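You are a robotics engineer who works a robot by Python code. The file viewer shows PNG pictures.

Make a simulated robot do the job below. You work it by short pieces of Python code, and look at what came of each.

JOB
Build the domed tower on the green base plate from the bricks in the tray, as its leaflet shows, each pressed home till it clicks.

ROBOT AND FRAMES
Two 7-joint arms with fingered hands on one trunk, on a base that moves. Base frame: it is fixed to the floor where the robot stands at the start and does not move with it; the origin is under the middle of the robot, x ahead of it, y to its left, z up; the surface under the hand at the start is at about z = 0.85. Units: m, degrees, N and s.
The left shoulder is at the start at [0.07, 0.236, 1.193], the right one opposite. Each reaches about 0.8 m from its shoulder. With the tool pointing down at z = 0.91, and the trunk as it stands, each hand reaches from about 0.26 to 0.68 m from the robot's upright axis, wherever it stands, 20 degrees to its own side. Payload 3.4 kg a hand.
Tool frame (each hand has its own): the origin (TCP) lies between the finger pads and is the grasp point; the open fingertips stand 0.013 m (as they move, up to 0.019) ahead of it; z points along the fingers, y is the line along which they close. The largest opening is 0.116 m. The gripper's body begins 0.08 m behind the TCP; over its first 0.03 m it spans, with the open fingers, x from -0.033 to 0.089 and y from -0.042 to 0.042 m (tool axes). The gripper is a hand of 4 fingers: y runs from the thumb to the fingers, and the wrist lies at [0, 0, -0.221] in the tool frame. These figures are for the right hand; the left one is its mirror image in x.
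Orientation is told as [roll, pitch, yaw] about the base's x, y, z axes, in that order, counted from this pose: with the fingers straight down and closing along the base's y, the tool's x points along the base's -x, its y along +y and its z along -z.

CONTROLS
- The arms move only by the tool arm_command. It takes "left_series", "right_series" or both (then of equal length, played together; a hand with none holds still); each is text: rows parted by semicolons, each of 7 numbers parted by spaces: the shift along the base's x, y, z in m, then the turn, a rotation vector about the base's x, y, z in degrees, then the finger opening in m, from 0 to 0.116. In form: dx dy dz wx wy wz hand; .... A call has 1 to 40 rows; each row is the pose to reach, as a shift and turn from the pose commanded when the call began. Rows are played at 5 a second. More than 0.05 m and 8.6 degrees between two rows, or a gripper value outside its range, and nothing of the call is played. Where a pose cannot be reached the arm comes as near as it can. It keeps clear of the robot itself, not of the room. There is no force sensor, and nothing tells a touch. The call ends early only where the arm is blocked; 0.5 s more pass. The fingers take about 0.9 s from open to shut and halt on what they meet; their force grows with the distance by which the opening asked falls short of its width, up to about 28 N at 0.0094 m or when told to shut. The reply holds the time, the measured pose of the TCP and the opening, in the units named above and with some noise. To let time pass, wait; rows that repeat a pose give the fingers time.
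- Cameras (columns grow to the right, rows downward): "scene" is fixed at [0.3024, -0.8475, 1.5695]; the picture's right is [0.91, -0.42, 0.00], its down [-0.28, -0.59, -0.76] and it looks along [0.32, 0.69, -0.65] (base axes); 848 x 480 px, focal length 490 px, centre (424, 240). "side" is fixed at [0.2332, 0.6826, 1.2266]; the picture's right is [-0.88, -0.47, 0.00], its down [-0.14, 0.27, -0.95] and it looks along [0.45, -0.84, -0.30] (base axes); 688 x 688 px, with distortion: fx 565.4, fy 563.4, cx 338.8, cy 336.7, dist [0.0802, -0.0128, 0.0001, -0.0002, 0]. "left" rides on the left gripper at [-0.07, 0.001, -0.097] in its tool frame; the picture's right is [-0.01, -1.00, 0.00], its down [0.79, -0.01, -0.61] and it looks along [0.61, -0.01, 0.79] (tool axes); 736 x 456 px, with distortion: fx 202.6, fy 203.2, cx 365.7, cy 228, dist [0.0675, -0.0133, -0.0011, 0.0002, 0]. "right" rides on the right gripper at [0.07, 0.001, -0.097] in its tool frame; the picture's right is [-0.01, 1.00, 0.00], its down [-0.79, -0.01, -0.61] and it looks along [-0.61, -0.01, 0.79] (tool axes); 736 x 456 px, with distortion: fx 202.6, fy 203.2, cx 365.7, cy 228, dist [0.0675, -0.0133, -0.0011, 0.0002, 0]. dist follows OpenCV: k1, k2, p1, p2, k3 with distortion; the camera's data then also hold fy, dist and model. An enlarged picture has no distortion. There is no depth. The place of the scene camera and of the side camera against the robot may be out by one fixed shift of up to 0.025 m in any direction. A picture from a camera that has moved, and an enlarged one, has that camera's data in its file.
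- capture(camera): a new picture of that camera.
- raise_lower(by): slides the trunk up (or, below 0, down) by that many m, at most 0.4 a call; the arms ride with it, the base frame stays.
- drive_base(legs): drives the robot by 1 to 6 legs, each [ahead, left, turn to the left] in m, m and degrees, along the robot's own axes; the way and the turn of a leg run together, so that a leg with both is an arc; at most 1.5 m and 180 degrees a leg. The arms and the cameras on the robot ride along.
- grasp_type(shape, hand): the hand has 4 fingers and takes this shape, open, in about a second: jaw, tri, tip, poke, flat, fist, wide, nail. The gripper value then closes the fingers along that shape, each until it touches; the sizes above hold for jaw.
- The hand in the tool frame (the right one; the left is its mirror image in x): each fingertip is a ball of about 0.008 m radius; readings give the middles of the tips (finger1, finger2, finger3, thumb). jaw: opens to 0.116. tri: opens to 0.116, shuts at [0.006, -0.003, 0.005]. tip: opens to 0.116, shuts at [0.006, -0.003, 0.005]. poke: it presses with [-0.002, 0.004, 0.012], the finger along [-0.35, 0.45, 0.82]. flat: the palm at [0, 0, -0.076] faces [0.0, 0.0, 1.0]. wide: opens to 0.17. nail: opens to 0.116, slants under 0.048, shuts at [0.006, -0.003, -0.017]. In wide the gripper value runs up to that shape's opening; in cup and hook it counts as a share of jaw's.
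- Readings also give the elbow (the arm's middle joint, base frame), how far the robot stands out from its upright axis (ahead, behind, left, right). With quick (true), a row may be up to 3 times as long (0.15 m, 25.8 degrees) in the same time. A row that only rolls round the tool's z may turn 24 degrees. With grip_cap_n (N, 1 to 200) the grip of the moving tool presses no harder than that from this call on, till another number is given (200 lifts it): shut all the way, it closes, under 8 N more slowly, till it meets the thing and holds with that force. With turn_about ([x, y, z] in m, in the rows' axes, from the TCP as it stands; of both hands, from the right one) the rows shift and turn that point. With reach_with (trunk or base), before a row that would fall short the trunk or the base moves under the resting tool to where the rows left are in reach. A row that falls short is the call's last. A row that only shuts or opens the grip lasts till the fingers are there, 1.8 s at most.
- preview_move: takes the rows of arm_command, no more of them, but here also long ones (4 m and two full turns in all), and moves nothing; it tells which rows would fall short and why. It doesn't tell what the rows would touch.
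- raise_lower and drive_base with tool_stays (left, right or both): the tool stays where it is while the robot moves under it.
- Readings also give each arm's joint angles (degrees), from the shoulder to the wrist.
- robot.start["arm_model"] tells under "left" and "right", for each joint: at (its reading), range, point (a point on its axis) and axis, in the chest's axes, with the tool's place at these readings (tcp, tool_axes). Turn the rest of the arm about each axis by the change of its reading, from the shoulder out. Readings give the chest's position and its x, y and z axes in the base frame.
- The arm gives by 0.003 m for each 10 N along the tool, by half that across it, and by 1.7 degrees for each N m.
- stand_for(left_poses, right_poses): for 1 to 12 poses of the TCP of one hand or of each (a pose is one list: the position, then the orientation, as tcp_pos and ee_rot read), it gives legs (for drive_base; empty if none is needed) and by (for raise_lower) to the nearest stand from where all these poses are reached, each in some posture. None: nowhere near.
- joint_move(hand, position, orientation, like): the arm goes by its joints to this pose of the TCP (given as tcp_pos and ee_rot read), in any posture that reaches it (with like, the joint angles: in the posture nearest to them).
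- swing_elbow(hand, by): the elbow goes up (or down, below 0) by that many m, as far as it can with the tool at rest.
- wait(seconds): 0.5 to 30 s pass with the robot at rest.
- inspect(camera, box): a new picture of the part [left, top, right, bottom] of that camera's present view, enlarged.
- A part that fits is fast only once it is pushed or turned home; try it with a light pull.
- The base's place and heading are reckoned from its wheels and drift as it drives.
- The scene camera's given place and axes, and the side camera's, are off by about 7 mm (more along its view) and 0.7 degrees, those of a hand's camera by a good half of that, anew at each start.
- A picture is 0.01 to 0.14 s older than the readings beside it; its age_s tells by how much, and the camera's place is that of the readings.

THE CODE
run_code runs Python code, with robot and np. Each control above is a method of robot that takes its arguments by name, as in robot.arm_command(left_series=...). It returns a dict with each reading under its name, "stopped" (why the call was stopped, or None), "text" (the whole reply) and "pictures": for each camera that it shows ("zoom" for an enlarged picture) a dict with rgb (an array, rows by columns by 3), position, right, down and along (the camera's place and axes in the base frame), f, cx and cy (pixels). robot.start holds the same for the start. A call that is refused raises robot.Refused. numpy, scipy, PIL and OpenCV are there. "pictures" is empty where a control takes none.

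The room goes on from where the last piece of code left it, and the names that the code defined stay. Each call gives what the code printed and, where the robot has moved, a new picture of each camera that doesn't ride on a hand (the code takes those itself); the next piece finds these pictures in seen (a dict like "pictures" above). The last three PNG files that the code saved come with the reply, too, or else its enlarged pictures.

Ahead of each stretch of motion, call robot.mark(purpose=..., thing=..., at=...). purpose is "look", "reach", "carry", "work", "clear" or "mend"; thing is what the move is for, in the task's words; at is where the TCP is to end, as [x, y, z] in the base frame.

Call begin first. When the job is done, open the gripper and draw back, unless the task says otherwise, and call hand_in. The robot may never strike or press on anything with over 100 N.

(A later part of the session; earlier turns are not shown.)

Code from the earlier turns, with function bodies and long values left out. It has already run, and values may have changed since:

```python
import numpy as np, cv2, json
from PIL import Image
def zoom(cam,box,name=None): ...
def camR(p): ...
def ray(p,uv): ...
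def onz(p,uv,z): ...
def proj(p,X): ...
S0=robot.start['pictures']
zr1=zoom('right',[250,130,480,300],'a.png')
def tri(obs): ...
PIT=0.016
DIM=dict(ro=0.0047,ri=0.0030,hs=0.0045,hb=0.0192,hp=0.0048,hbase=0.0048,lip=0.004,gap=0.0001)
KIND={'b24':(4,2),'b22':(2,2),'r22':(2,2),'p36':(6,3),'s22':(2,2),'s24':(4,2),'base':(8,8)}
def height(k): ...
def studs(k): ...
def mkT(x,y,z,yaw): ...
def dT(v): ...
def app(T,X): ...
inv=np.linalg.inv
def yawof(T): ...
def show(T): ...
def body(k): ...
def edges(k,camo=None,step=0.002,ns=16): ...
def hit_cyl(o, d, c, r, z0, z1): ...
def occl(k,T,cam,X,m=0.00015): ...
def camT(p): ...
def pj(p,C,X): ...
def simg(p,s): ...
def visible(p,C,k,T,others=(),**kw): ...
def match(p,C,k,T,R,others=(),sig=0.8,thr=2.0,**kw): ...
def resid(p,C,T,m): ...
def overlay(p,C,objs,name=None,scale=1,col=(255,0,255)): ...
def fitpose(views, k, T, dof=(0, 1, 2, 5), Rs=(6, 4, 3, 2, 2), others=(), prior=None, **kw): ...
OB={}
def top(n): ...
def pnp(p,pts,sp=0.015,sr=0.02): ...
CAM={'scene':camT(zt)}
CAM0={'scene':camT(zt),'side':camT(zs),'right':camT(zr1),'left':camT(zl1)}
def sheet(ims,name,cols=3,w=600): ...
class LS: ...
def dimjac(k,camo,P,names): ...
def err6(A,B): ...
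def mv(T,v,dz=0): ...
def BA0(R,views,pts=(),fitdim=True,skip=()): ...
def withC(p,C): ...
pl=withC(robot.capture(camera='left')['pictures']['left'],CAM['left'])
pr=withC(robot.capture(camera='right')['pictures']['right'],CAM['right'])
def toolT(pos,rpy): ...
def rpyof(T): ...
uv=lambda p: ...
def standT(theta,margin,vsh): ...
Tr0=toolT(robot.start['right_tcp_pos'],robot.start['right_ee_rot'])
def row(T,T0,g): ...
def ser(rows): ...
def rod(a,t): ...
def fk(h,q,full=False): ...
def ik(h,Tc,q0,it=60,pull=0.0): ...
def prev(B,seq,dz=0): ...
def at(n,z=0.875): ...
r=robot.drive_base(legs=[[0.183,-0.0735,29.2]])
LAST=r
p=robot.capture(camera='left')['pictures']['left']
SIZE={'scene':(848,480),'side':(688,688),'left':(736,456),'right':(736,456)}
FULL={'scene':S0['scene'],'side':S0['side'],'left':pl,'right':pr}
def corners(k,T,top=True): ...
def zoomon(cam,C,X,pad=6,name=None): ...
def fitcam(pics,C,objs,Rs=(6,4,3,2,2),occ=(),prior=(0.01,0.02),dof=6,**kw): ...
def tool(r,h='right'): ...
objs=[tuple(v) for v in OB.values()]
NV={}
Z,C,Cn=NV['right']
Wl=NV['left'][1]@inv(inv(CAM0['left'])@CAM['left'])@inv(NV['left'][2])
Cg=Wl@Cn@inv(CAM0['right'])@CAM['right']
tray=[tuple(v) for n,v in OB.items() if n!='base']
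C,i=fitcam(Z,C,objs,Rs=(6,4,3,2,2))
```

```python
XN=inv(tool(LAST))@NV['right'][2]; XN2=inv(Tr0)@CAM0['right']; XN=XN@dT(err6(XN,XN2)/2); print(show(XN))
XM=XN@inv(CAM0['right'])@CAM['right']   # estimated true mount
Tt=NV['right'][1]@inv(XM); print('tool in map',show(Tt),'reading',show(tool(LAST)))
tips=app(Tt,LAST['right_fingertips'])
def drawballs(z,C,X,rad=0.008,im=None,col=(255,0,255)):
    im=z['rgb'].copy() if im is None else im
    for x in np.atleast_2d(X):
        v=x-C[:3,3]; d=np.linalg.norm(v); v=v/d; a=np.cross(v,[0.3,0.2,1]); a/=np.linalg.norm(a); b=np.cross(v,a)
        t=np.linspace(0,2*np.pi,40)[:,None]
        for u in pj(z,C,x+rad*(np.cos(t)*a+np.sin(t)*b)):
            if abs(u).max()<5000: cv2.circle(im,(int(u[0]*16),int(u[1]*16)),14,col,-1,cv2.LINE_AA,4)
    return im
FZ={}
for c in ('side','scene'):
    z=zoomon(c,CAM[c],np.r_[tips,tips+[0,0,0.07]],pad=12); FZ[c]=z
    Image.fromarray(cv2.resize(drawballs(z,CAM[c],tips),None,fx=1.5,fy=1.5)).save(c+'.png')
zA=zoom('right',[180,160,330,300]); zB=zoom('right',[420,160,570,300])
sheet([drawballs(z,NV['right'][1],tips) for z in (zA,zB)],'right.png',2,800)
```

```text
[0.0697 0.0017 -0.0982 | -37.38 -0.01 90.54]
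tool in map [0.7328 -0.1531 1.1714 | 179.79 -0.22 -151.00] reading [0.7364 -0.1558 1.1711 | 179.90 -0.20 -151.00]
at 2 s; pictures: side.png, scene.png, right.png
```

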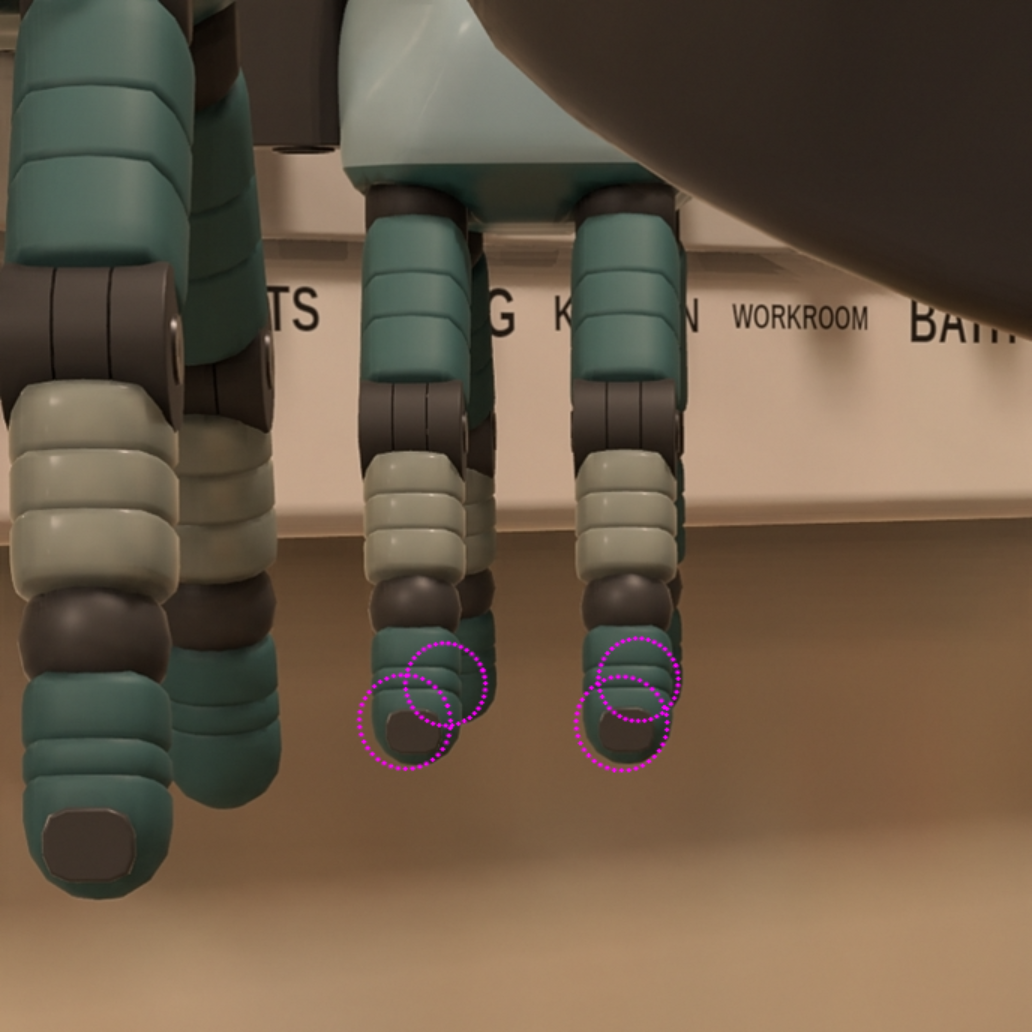

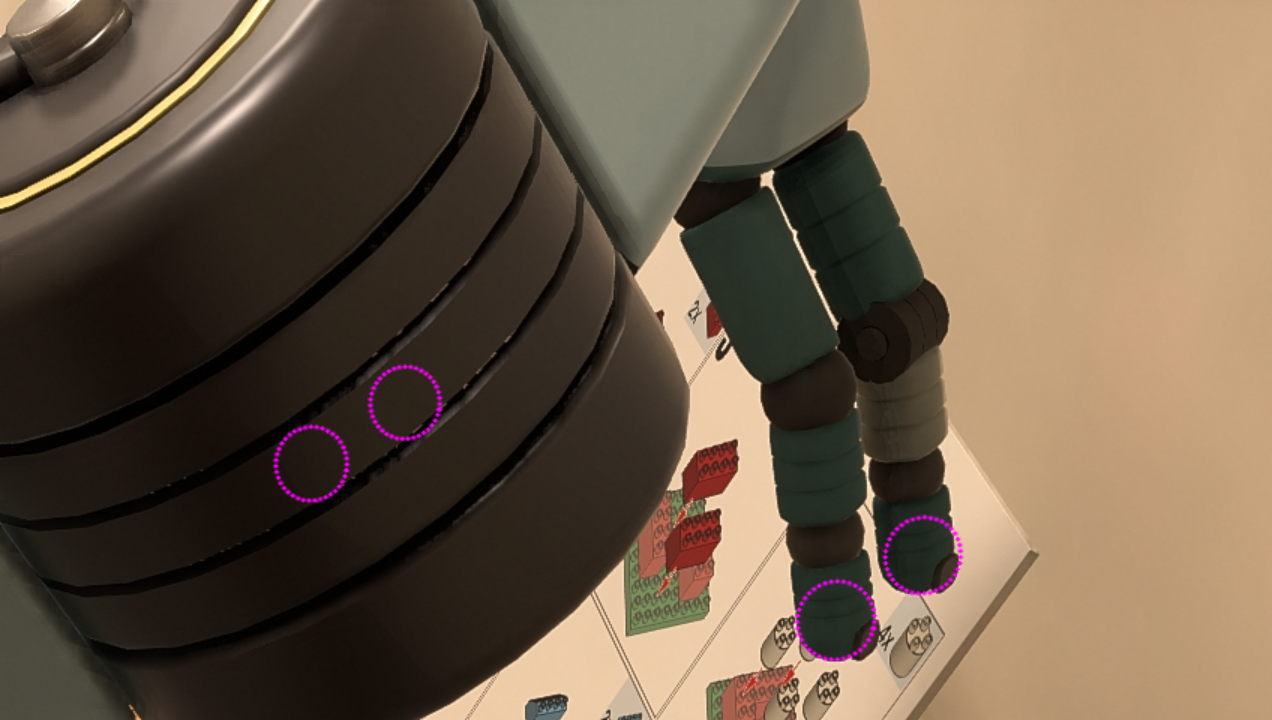

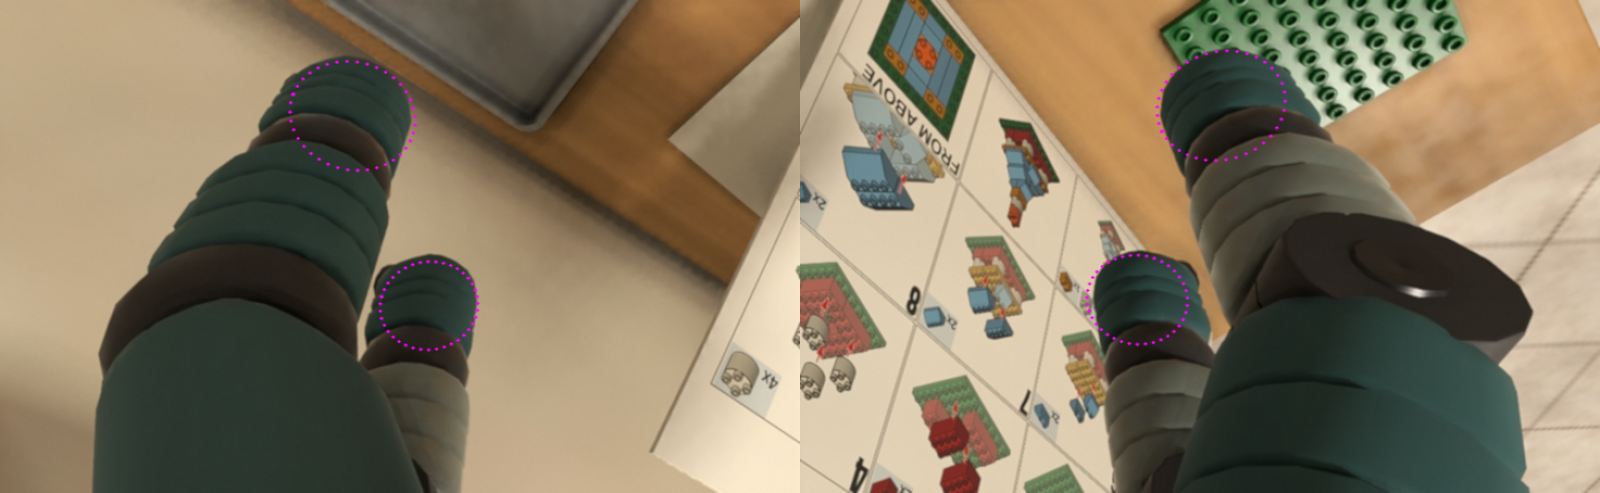

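```python
def pv(T,ref=0.):
    e=rpyof(T); e[2]+=360*np.round((ref-e[2])/360); return np.r_[T[:3,3],e]
def vT(v): return toolT(v[:3],v[3:6])
def curve(W,rad=0.04):
    # W: (n,7) pos,rpy,grip ; rounded corners
    W=[np.array(w,float) for w in W]; out=[W[0]]
    for i in range(1,len(W)-1):
        a,b,c=W[i-1],W[i],W[i+1]; la=np.linalg.norm((b-a)[:3])+1e-9; lc=np.linalg.norm((c-b)[:3])+1e-9
        ra=rad[i-1] if np.ndim(rad) else rad
        p0=b+(a-b)*min(.5 if i>1 else .75,ra/la); p2=b+(c-b)*min(.5 if i<len(W)-2 else .75,ra/lc)
        for t in np.linspace(0,1,12): out.append((1-t)**2*p0+2*t*(1-t)*b+t*t*p2)
    out.append(W[-1]); return np.array(out)
def timed(C,v=0.044,w=7.8,ramp=(2,3),n=None):
    d=np.diff(C,axis=0); ds=np.maximum.reduce([np.linalg.norm(d[:,:3],axis=1)/v,np.linalg.norm(d[:,3:6],axis=1)/w,abs(d[:,6])/0.03])+1e-9
    S=np.r_[0,np.cumsum(ds)]
    def prof(n): i=np.arange(n)+1.; return np.minimum(1,np.minimum(i/(ramp[0]+.5),(n+1-i)/(ramp[1]+.8)))
    if n is None:
        n=1
        while prof(n).sum()<S[-1]: n+=1
    s=np.cumsum(prof(n)); s=s/s[-1]*S[-1]
    return np.array([np.interp(s,S,C[:,j]) for j in range(7)]).T
ST=dict(v=pv(Tt,29.),g=0.116,W=Tt@inv(NV['right'][2]@inv(XN)))  # commanded pose in map, map<-odometry
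def rows_of(P,v0=None):
    T0=vT(ST['v'] if v0 is None else v0); R=[]; Rw=ST['W'][:3,:3].T
    for p in P:
        r=row(vT(p),T0,np.clip(p[6],0,0.116)); r[:3]=Rw@r[:3]; r[3:6]=Rw@r[3:6]; R.append(r)
    return R
def plan(wps,rad=0.04,**kw): return timed(curve([np.r_[ST['v'],ST['g']]]+[np.array(w,float) for w in wps],rad),**kw)
def brief(r):
    print('t',r['t'],'stopped',r['stopped'],'tcp',r['right_tcp_pos'],r['right_ee_rot'],'gap',r['right_finger_gap'],'q',r['right_joint angles'],'chest z',r['chest position'][2]); print(' tips',r['right_fingertips'])
    extra=[l for l in r['text'].split('\n') if not l.startswith(('t:','left_','right_','trunk travel','robot x','stands out','chest '))]
    if extra: print(extra)
def play(P,check=True,left=None,**kw):
    global LAST
    P=np.atleast_2d(P); s=ser(rows_of(P)); a=dict(right_series=s)
    if left is not None: a['left_series']=left
    if check:
        t=robot.preview_move(**a)['text']
        if not t.startswith('every row is in reach'): raise RuntimeError(t)
    LAST=robot.arm_command(**a,**kw); ST['v']=P[-1,:6].copy(); ST['g']=P[-1,6]; brief(LAST); return LAST
def foot_dist(k,T,X):
    q=app(inv(T),X); nx,ny=KIND[k]
    if k=='r22': return np.hypot(q[:,0],q[:,1])-PIT
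    d=np.maximum(abs(q[:,:2])-np.array([nx,ny])*PIT/2,0); return np.hypot(d[:,0],d[:,1])
def clear(n,v,g,xs=(-.019,.019)):
    X=app(vT(v),[[x,s*(g/2+.008),.005] for x in xs for s in(-1,1)])
    return sorted([(round(float(foot_dist(*OB[m],X).min()-0.008),4),m) for m in OB if m!=n])[:2]
ZT=OB['r1'][1][2,3]
g1=np.r_[OB['r1'][1][:2,3],ZT+0.020,0,0,yawof(OB['r1'][1])+180]; print(g1,clear('r1',g1,0.048))
hov=np.r_[g1+[0,0,0.04,0,0,0],0.048]
Bw=mkT(0.1968,-0.028,0,28.9); vl0=pv(tool(LAST,'left'),29); vl1=pv(Bw@toolT([0.21,0.33,0.70],[0,0,25]),50)
PL=timed(curve([np.r_[vl0,.116],np.r_[vl1,.116]])); n=len(PL)
PR=plan([hov+[0,0,0.06,0,0,0,0],hov],n=n); print(n)
LS_=ser([row(vT(p),vT(vl0),0.116) for p in PL])
print(robot.preview_move(right_series=ser(rows_of(PR)),left_series=LS_)['text'])
```

```text
[ 0.742  -0.2701  0.8755  0.      0.     43.714 ] [(0.0042, 'L3'), (0.0066, 'w3')]
17
every row is in reach
left fingertips at the last pose, as now bent (base frame): [[0.176, 0.418, 0.697], [0.154, 0.387, 0.697], [0.261, 0.309, 0.697], [0.283, 0.34, 0.697]]
right fingertips at the last pose, as now bent (base frame): [[0.684, -0.238, 0.912], [0.711, -0.212, 0.912], [0.802, -0.307, 0.912], [0.775, -0.334, 0.912]]
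at 2 s; pictures: scene, side
```

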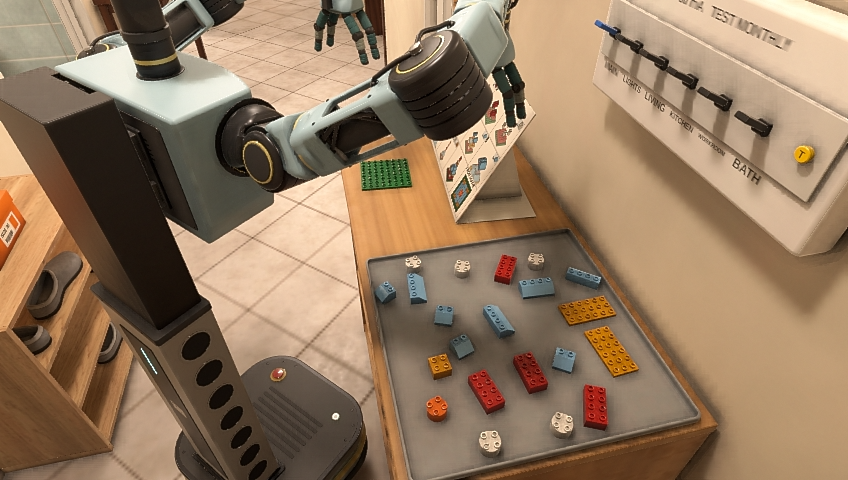

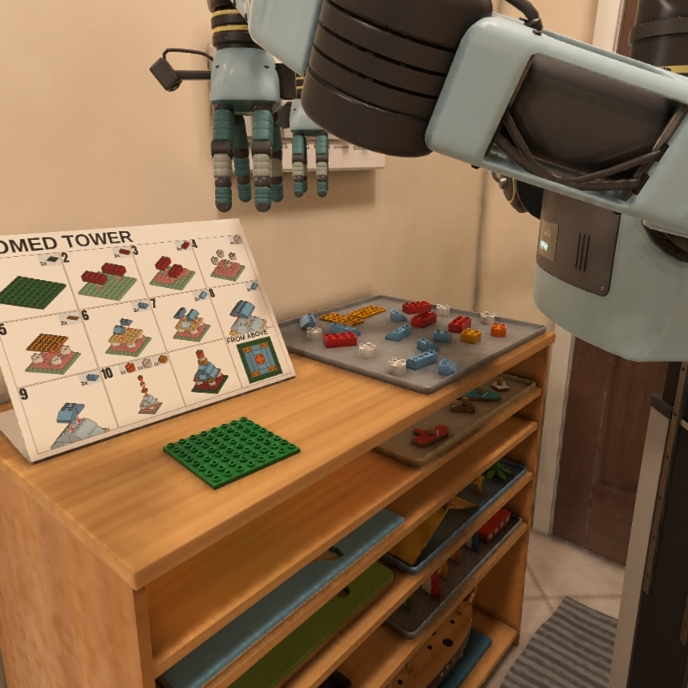

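```python
robot.mark(purpose='reach',thing='red 2x4 brick (step 2)',at=list(g1[:3]))
play(PR,check=False,left=LS_); print(LAST['left_tcp_pos'],LAST['left_elbow'],LAST['right_elbow'])
HE=[(CAM0['right'],CAM['right'].copy(),0),(NV['right'][2],NV['right'][1],1)]
f=robot.capture(camera='right')['pictures']['right']
Cg=ST['W']@camT(f)@inv(XN)@XM
im=overlay(f,Cg,objs,scale=2); Image.fromarray(im).save('a.png')
```

```text
t 6.8 stopped None tcp [0.745, -0.2733, 0.9162] [-0.2, -0.1, 43.6] gap 0.047 q [-25.7, 69.6, 28.9, 109.4, 72.9, -97.5, -95.9] chest z 1.1915
 tips [[0.0191, 0.0325, 0.0043], [-0.0193, 0.0318, 0.0048], [-0.0186, -0.0323, 0.0046], [0.0187, -0.0313, 0.0047]]
["left joints allow a turn about the tool's z of: [170.0, -170.0]", "right joints allow a turn about the tool's z of: [270.0, -70.0]"]
[0.2195, 0.3624, 0.7021] [0.0466, 0.4703, 1.154] [0.486, -0.4359, 1.1062]
at 7 s; pictures: scene, side, a.png
```

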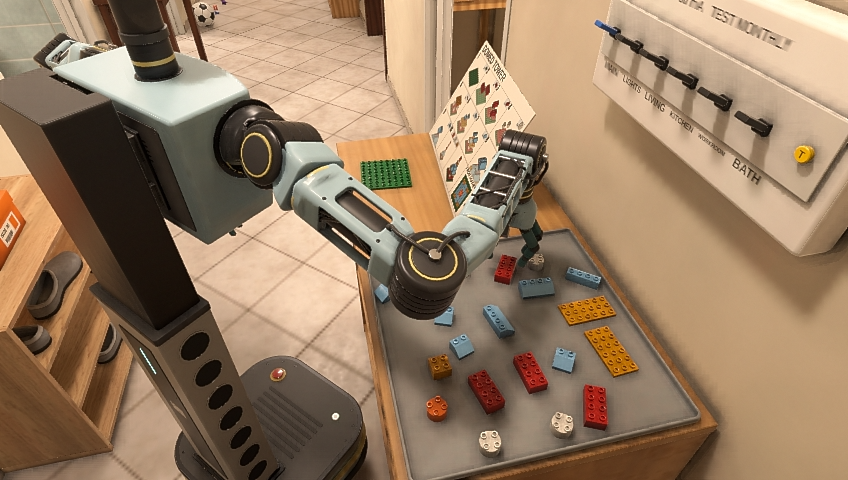

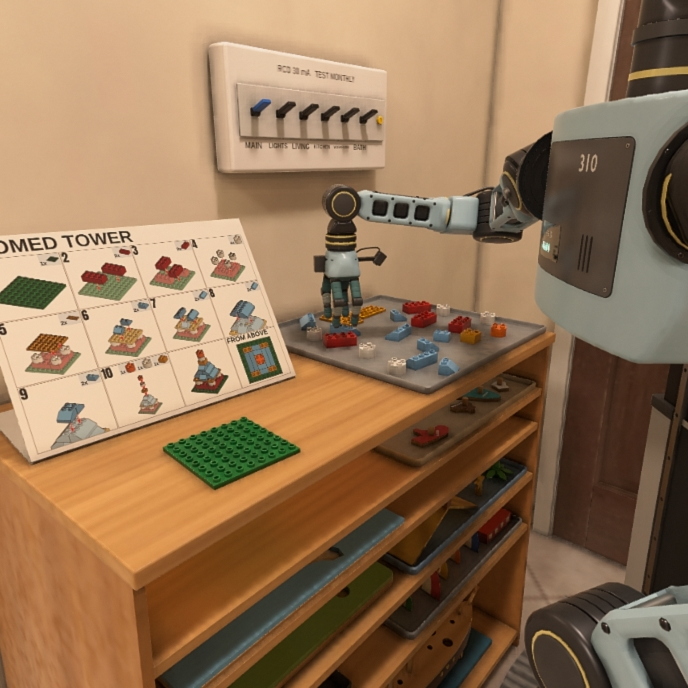

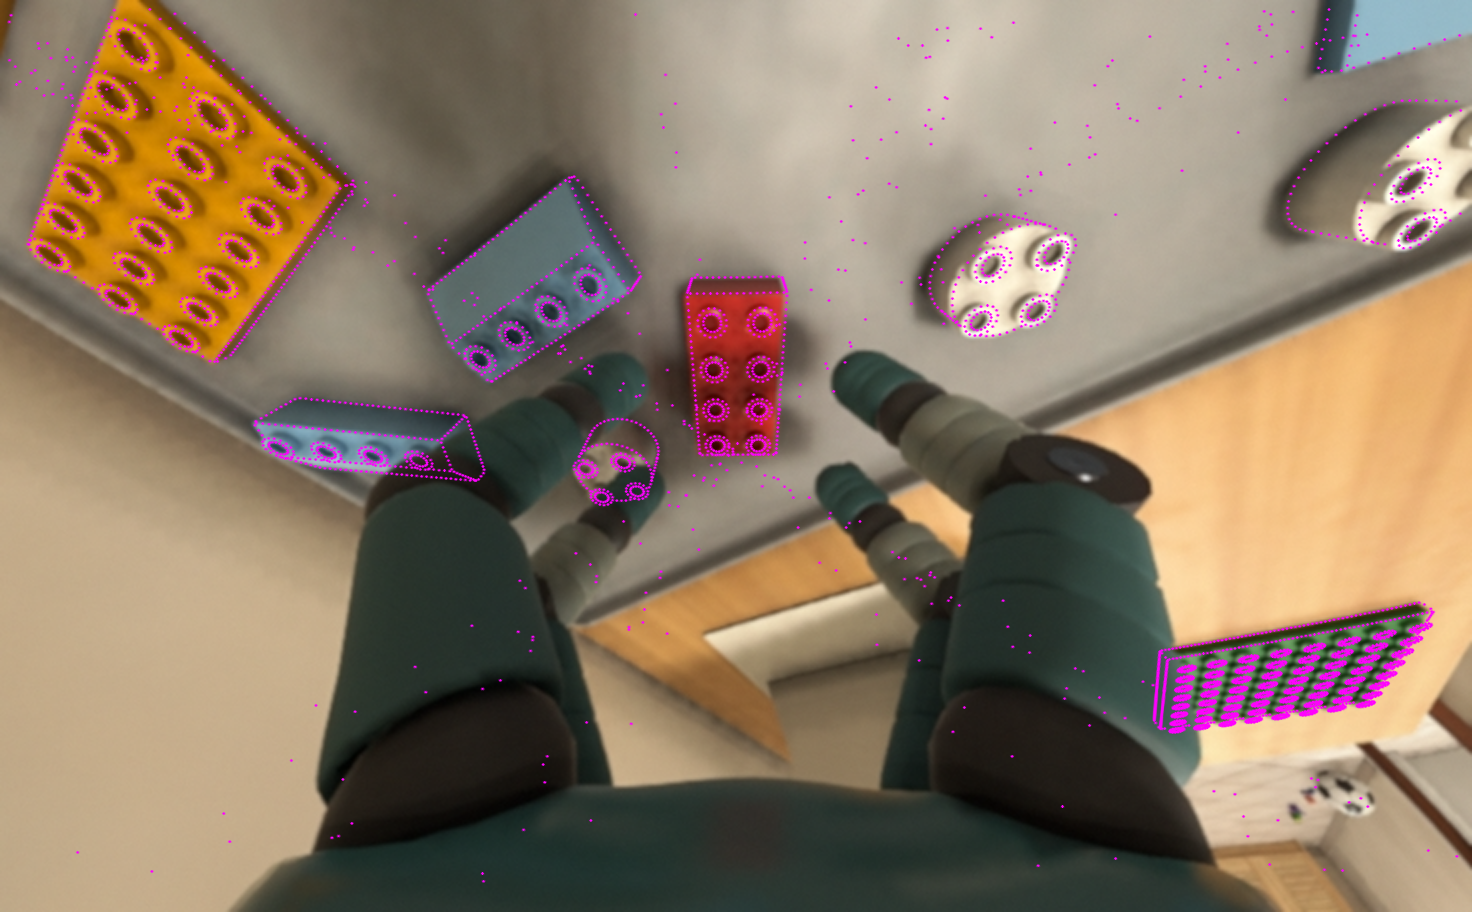

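```python
def fingers(r,Tt):
    caps=[]
    for i,t in enumerate(r['right_fingertips']):
        t=np.array(t); m=np.array([[.019,.029,-.072],[-.019,.029,-.072],[-.019,-.029,-.072],[.019,-.029,-.072]][i])
        d=t-m; L=np.linalg.norm(d); o=np.array([0,np.sign(m[1]),0.]); o-=d*(o@d)/L**2; o/=np.linalg.norm(o)
        k=m+d/2+o*np.sqrt(max(.0455**2-L*L/4,0))
        for s in np.linspace(0,1,10): caps.append((app(Tt,t+(k-t)*s)[0],0.0088+0.003*s)); caps.append((app(Tt,k+(m-k)*s)[0],0.013))
    for x in (-.022,0,.022):
        for y in (-.03,-.015,0,.015,.03):
            for zz in (-.088,-.11): caps.append((app(Tt,[x,y,zz])[0],0.016))
    return caps
def setmask(p,C,caps):
    H,W=p['rgb'].shape[:2]; m=np.zeros((H,W),np.uint8); t=np.linspace(0,2*np.pi,20)[:,None]
    for x,rad in caps:
        v=x-C[:3,3]; d=np.linalg.norm(v); v=v/d; a=np.cross(v,[0.3,0.2,1]); a/=np.linalg.norm(a); b=np.cross(v,a)
        Q=x+rad*(np.cos(t)*a+np.sin(t)*b); c=(Q-C[:3,3])@C[:3,:3]
        if (c[:,2]<0.003).any() or (p.get('dist') is not None and (np.hypot(c[:,0],c[:,1])/c[:,2]).max()>2.3): continue
        cv2.fillConvexPoly(m,np.clip(pj(p,C,Q),-8000,8000).astype(np.int32),1)
    p['mask']=m>0
_vis=visible
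def visible(p,C,k,T,others=(),**kw):
    P,D,G=_vis(p,C,k,T,others,**kw)
    if len(P)==0: return P,D,G
    c=(app(T,P)-C[:3,3])@C[:3,:3]; ok=np.hypot(c[:,0],c[:,1])/c[:,2]<2.2
    return P[ok],D[ok],G[ok]
def look(names,occ=(),Rs=(10,6,4,3,2,2),name='a.png',store=True,extra=()):
    f=robot.capture(camera='right')['pictures']['right']; Cn=camT(f); Cg=ST['W']@Cn@inv(XN)@XM
    Z=[zoomon('right',Cg,corners(*OB[n])) for n in names]; Z=[z for z in Z if z is not None]+list(extra)
    caps=fingers(LAST,Cg@inv(XM))
    for z in Z+[f]: setmask(z,Cg,caps)
    ob=[tuple(OB[n]) for n in OB]; oc=[(k,Cg@inv(XM)@T) for k,T in occ]
    C,i=fitcam([f],Cg,ob,Rs=(3,2),occ=oc,prior=(0.002,0.004),step=0.003,ns=10)
    C,i=fitcam(Z,C,ob,Rs=Rs,occ=oc,prior=(0.003,0.005))
    if store: HE.append((Cn,C,1))
    Tt=C@inv(XM); print('cam vs guess',(err6(Cg,C)*[1e3,1e3,1e3,57,57,57]).round(2),i); print('tool',pv(Tt,ST['v'][5]),'cmd',ST['v'])
    if name: sheet([overlay(z,C,ob) for z in Z],name,3 if len(Z)>4 else 2,600 if len(Z)>4 else 736)
    return Z,C,Cn,Tt
Z,C,Cn,Tt=look(['r1','L3','w2','p1'])
im=f['rgb'].copy(); setmask(f,C,fingers(LAST,Tt)); im[f['mask']]=im[f['mask']]//2+100; Image.fromarray(im).save('b.png')
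z=zoomon('side',CAM['side'],np.r_[app(Tt,LAST['right_fingertips']),corners(*OB['r1'])]); 
Image.fromarray(cv2.resize(drawballs(z,CAM['side'],app(Tt,LAST['right_fingertips']),rad=.0076),None,fx=1.5,fy=1.5)).save('c.png')
```

```text
cam vs guess [ 0.76 -0.29 -0.57 -0.05 -0.01 -0.08] {'n': 2162, 'med': 0.31, 'sd': array([0.06, 0.11, 0.05, 0.05, 0.02, 0.01])}
tool [ 0.7408 -0.2696  0.916  -0.1828  0.0154 43.6892] cmd [ 0.742  -0.2701  0.9155  0.      0.     43.714 ]
at 7 s; pictures: a.png, b.png, c.png
```

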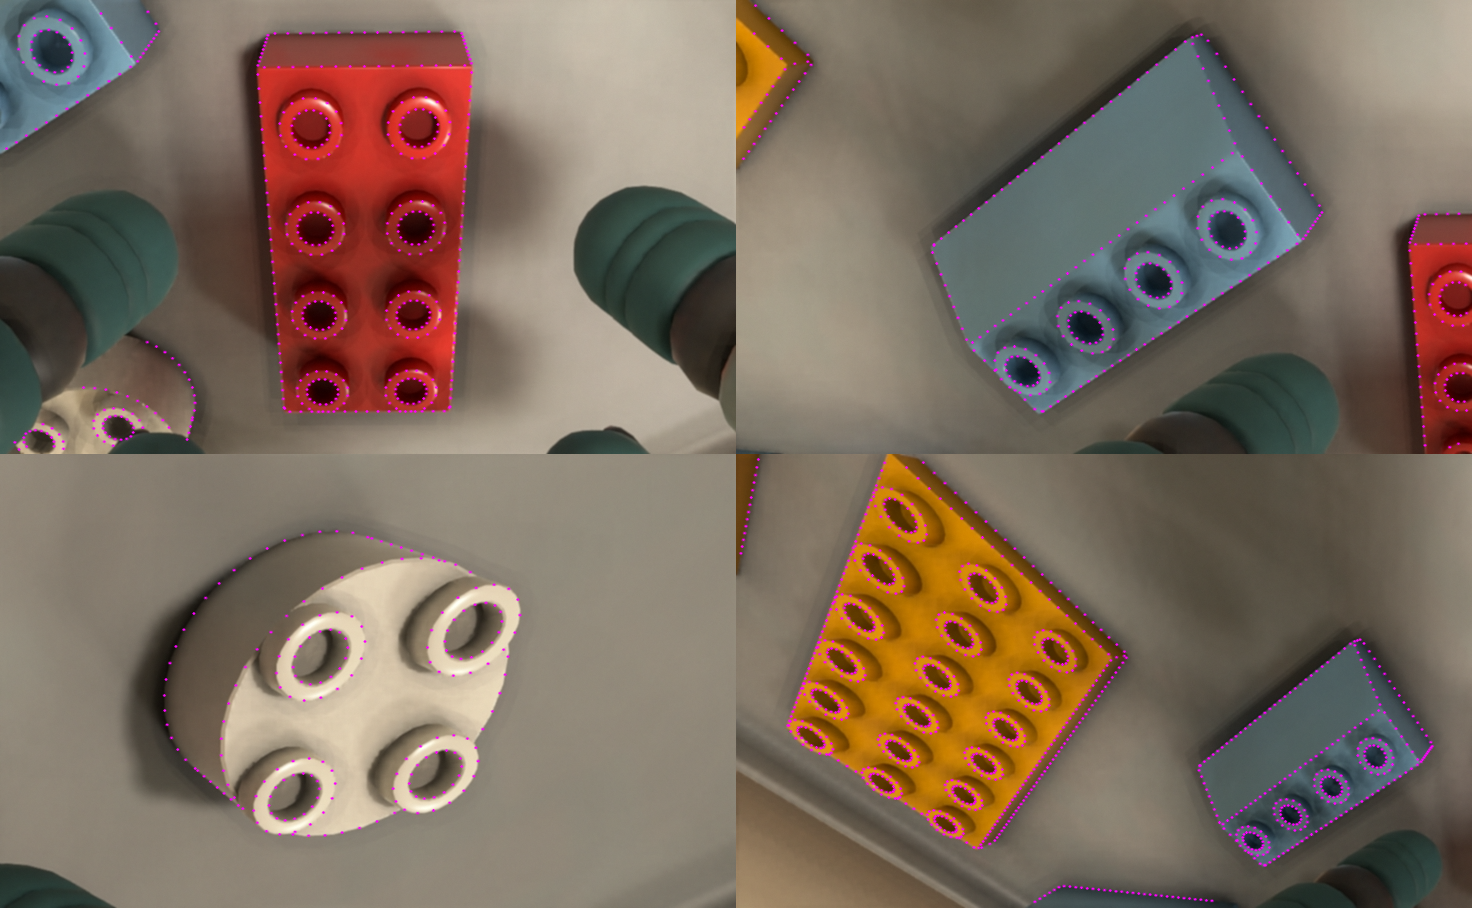

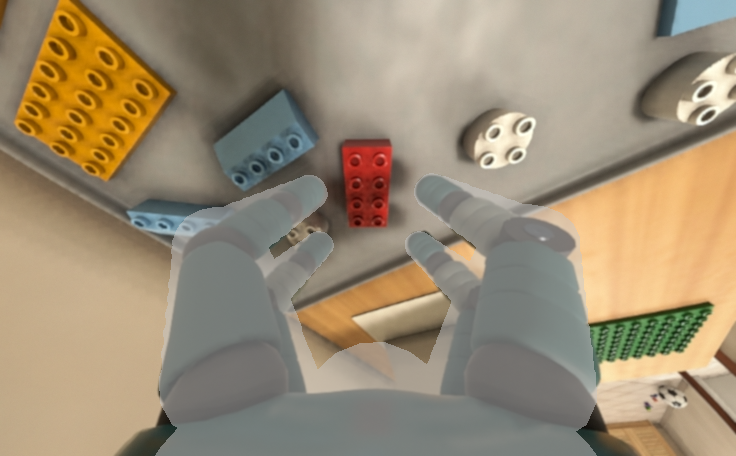

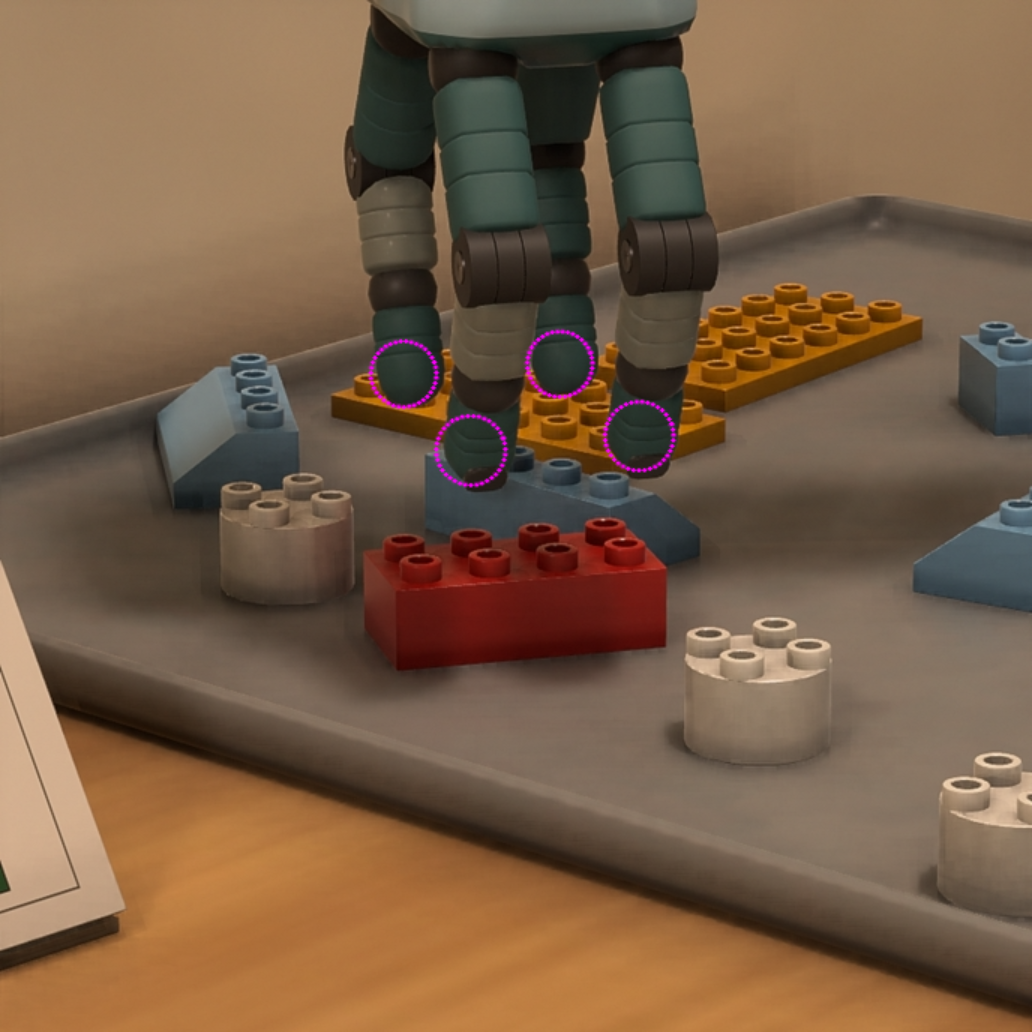

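```python
_timed=timed
def timed(C,**kw):
    P=_timed(C,**kw); g0=C[0,6]; gl=P[-1,6]; cur=g0
    for p in P:
        if abs(p[6]-gl)<0.004 and abs(cur-gl)>1e-6 and abs(p[6]-g0)>1e-6: cur=gl
        elif abs(p[6]-cur)>=0.008: cur=p[6]
        p[6]=cur
    P[-1,6]=gl
    return P
def sync(Tt): ST['v']=pv(Tt,ST['v'][5])
sync(Tt)
P=plan([np.r_[g1+[0,0,.022,0,0,0],0.044],np.r_[g1,0.044]],v=0.014,ramp=(1,2))
P=np.r_[P,[np.r_[g1,0.044]],[np.r_[g1,0.018]]]; print(P)
play(P)
Z,C,Cn,Tt=look(['r1','L3','w2','p1'],store=False)
```

```text
[[ 0.7413 -0.2698  0.9088 -0.1129  0.0095 43.6986  0.044 ]
 [ 0.7418 -0.27    0.898  -0.0396  0.0033 43.7086  0.044 ]
 [ 0.742  -0.2701  0.8871 -0.0049  0.0004 43.7133  0.044 ]
 [ 0.742  -0.2701  0.8794  0.      0.     43.714   0.044 ]
 [ 0.742  -0.2701  0.8755  0.      0.     43.714   0.044 ]
 [ 0.742  -0.2701  0.8755  0.      0.     43.714   0.044 ]
 [ 0.742  -0.2701  0.8755  0.      0.     43.714   0.018 ]]
t 9.3 stopped None tcp [0.7392, -0.2688, 0.8855] [-0.3, 0.0, 43.6] gap 0.0138 q [-26.4, 69.4, 23.6, 107.6, 71.2, -91.5, -96.3] chest z 1.1942
 tips [[0.0187, 0.0012, -0.0028], [-0.0186, 0.0034, -0.0018], [-0.0194, -0.0067, 0.0024], [0.0175, -0.0092, 0.0016]]
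["right joints allow a turn about the tool's z of: [280.0, -70.0]"]
cam vs guess [-0.42 -1.24 -0.23 -0.11  0.01 -0.04] {'n': 1481, 'med': 0.34, 'sd': array([0.06, 0.11, 0.05, 0.06, 0.02, 0.01])}
tool [ 0.7363 -0.2655  0.885  -0.1389 -0.0839 43.7914] cmd [ 0.742  -0.2701  0.8755  0.      0.     43.714 ]
at 9 s; pictures: scene, side, a.png
```

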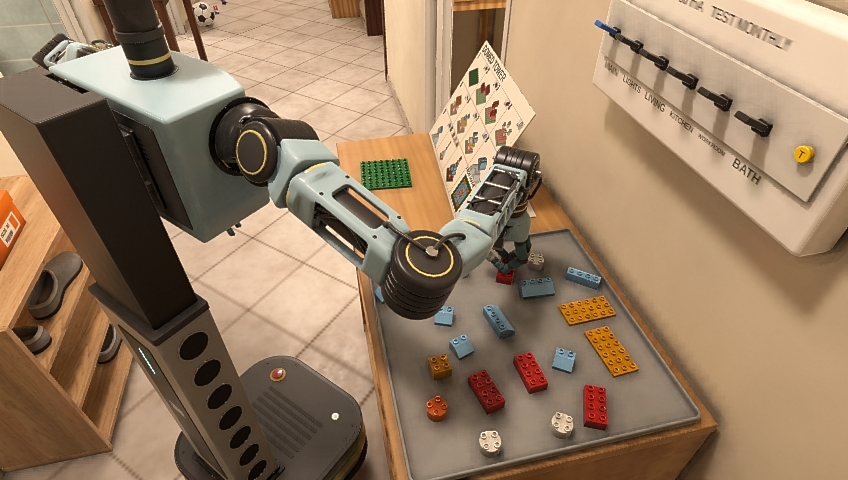

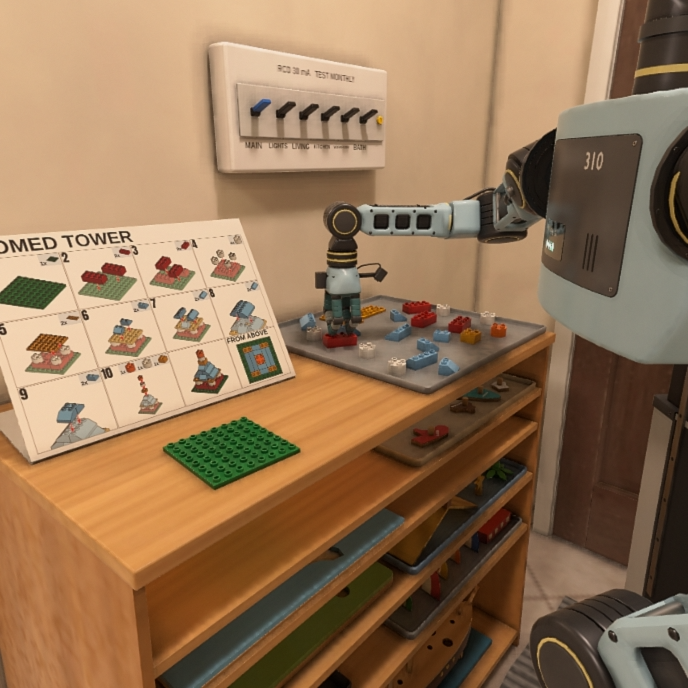

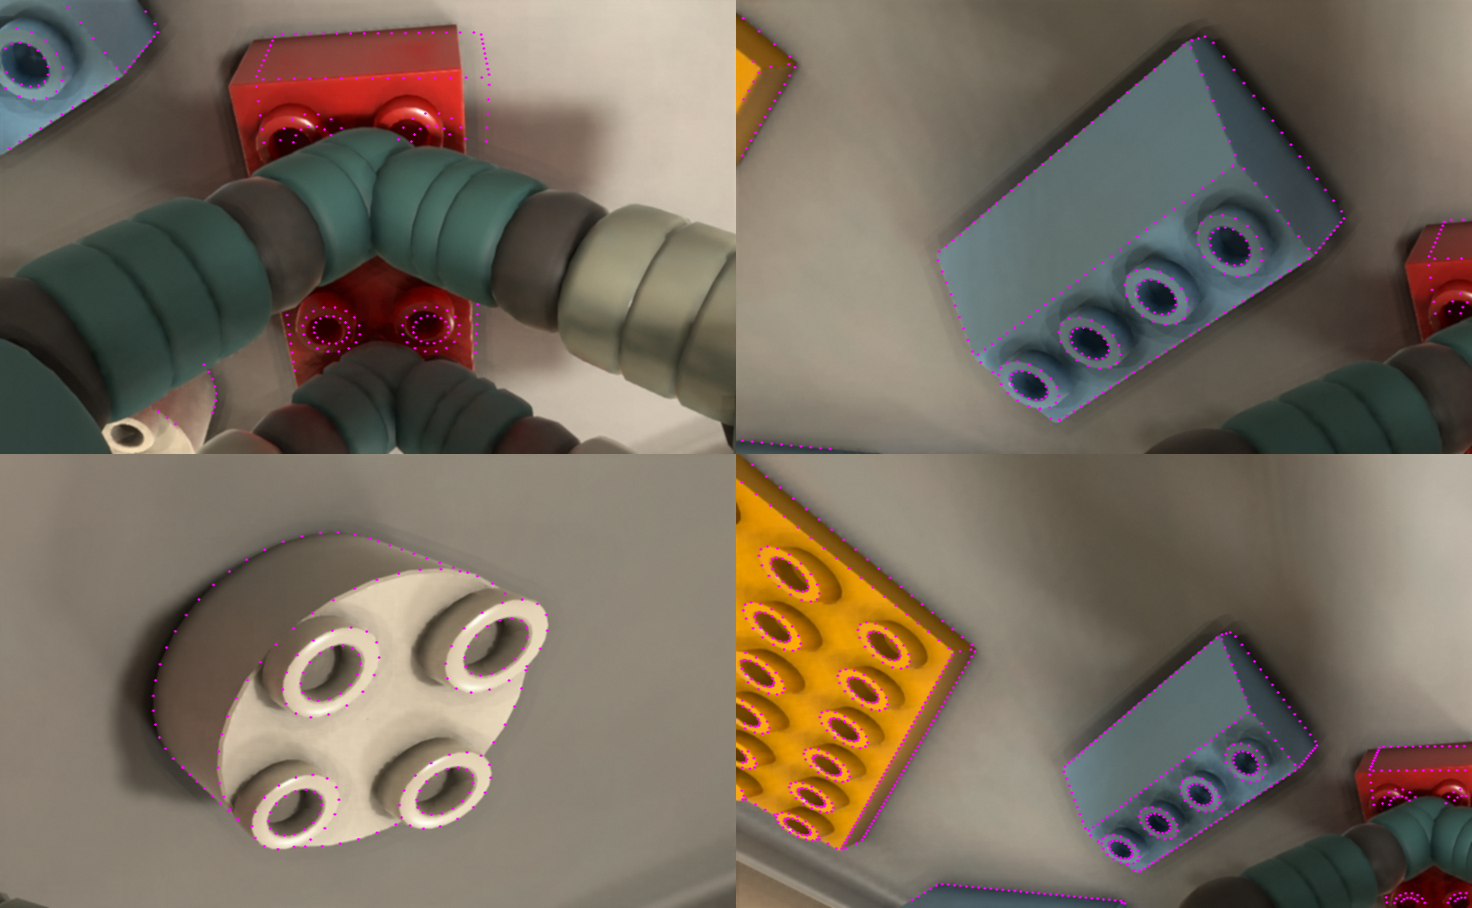

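```python
print(LAST['text'])
z=zoomon('side',CAM['side'],np.r_[app(Tt,LAST['right_fingertips']),corners(*OB['r1'])]); 
Image.fromarray(cv2.resize(drawballs(z,CAM['side'],app(Tt,LAST['right_fingertips']),rad=.0076,im=overlay(z,CAM['side'],[tuple(OB['r1'])],col=(0,255,255))),None,fx=1.5,fy=1.5)).save('c.png')
z=zoomon('scene',CAM['scene'],np.r_[app(Tt,LAST['right_fingertips']),corners(*OB['r1'])],name='b.png')
Image.fromarray(cv2.resize(robot.capture(camera='right')['pictures']['right']['rgb'],None,fx=1.5,fy=1.5)).save('a.png')
```

```text
t: 9.3
left_tcp_pos: [0.215, 0.3654, 0.7014]
left_ee_rot: [-0.3, -0.1, 53.9]
left_finger_gap: 0.116
left_shape: jaw
left_fingertips: [[-0.019, 0.0659, 0.0046], [0.0197, 0.0661, 0.0061], [0.0192, -0.0656, 0.0049], [-0.0188, -0.0661, 0.0055]]
left_joint angles: [60.1, 83.9, -124.6, 125.4, -142.9, 45.3, 0.8]
left_elbow: [0.0471, 0.4684, 1.1543]
right_tcp_pos: [0.7392, -0.2688, 0.8855]
right_ee_rot: [-0.3, 0.0, 43.6]
right_finger_gap: 0.0138
right_shape: jaw
right_fingertips: [[0.0187, 0.0012, -0.0028], [-0.0186, 0.0034, -0.0018], [-0.0194, -0.0067, 0.0024], [0.0175, -0.0092, 0.0016]]
right_joint angles: [-26.4, 69.4, 23.6, 107.6, 71.2, -91.5, -96.3]
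right_elbow: [0.4869, -0.436, 1.1027]
right joints allow a turn about the tool's z of: [280.0, -70.0]
trunk travel left (down, up): [-0.7, 0.24]
robot x, y, heading: [0.1967, -0.0279, 28.9]
stands out: [0.399, 0.263, 0.578, 0.556]
chest position: [0.1928, -0.0229, 1.1942]
chest axes: [[0.876, 0.4824, 0.0013], [-0.4824, 0.876, -0.0048], [-0.0035, 0.0035, 1.0]]
at 9 s; pictures: c.png, b.png, a.png
```

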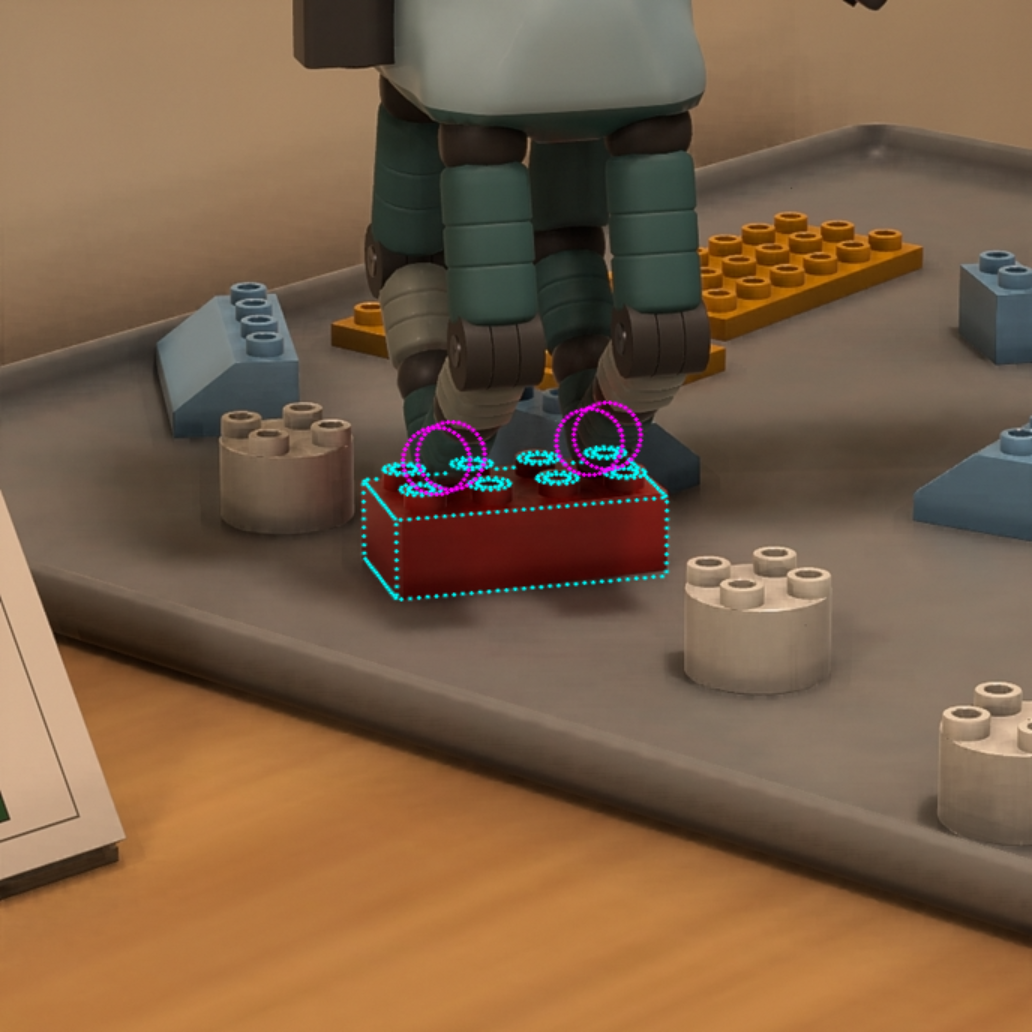

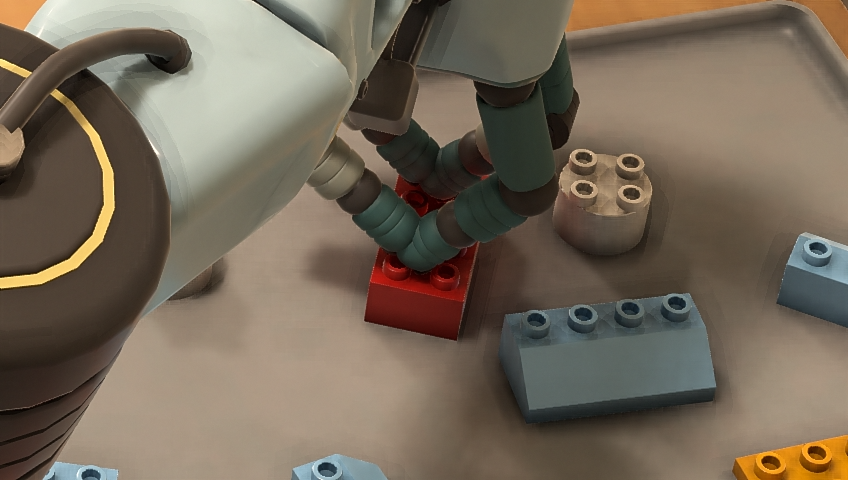

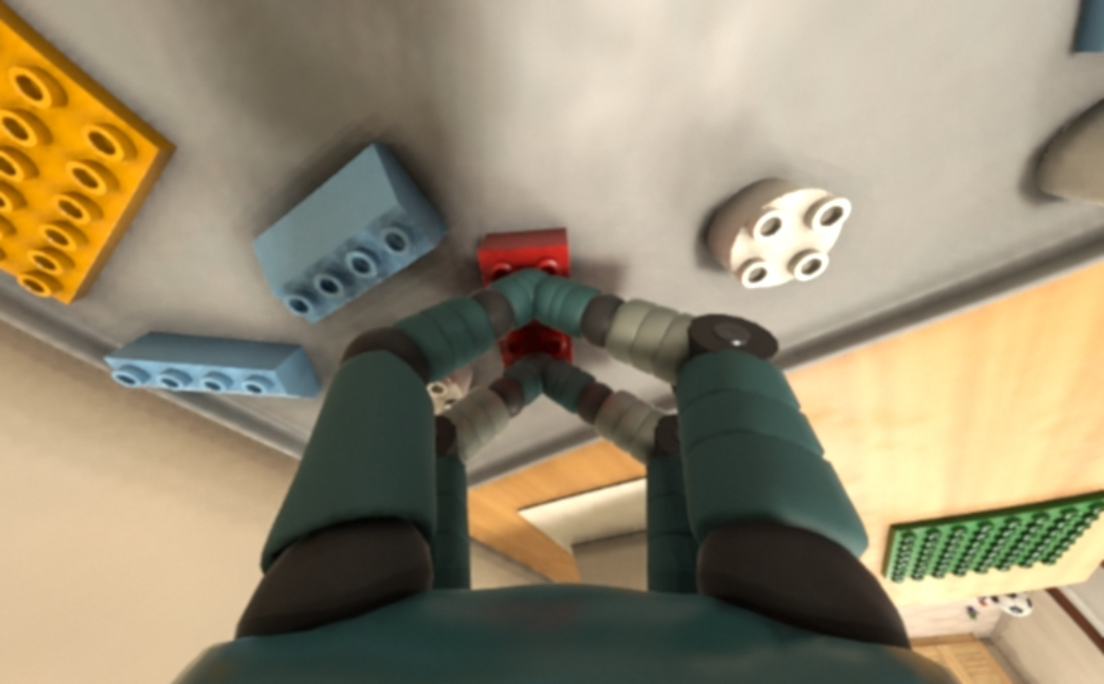

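```python
robot.mark(purpose='mend',thing='red 2x4 brick (step 2)',at=list(g1[:3]+[0,0,.028]))
P=np.array([np.r_[g1+[0,0,d,0,0,0],g] for d,g in [(.007,.018),(.016,.018),(.024,.018),(.028,.018),(.028,.018),(.028,.046)]])
play(P); print(LAST['chest position'],LAST['chest axes'])
r1old=OB.pop('r1')
Z,C,Cn,Tt=look(['L3','w2','p1'],name=None)
def refit(n,k,T,C,Tt,Rs=(24,16,10,6,4,3,2,2),dof=(0,1,5),name='a.png'):
    z=zoomon('right',C,corners(k,T),pad=12); setmask(z,C,fingers(LAST,Tt))
    T2,i=fitpose([(z,C)],k,T,dof=dof,Rs=Rs); print(n,show(T2),i,'moved',(T2[:3,3]-T[:3,3])*1000,round(yawof(T2)-yawof(T),2))
    if name: overlay(z,C,[(k,T2)],name,scale=1.5)
    return T2
OB['r1']=['b24',refit('r1',*r1old,C,Tt)]
```

```text
t 11.1 stopped None tcp [0.7434, -0.2734, 0.9038] [0.1, 0.0, 43.6] gap 0.0457 q [-26.3, 69.4, 27.2, 108.5, 72.4, -95.2, -96.4] chest z 1.1932
 tips [[0.019, 0.0305, 0.0038], [-0.0192, 0.0313, 0.0047], [-0.0192, -0.0306, 0.0053], [0.0174, -0.0312, 0.0049]]
["right joints allow a turn about the tool's z of: [280.0, -70.0]"]
[0.1988, -0.0269, 1.1932] [[0.8762, 0.482, -0.0012], [-0.482, 0.8762, 0.0003], [0.0012, 0.0003, 1.0]]
cam vs guess [ 0.34 -0.92 -0.14  0.12 -0.2   0.13] {'n': 1260, 'med': 0.64, 'sd': array([0.12, 0.18, 0.12, 0.08, 0.03, 0.02])}
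tool [ 0.7421 -0.2706  0.9034  0.1609  0.1078 43.4217] cmd [ 0.742  -0.2701  0.9035  0.      0.     43.714 ]
r1 [0.7447 -0.2721 0.8555 | 0.00 0.00 -133.53] [(380, 380, 0.48)] moved [ 2.6707 -2.0072  0.    ] 2.75
at 11 s; pictures: scene, side, a.png
```

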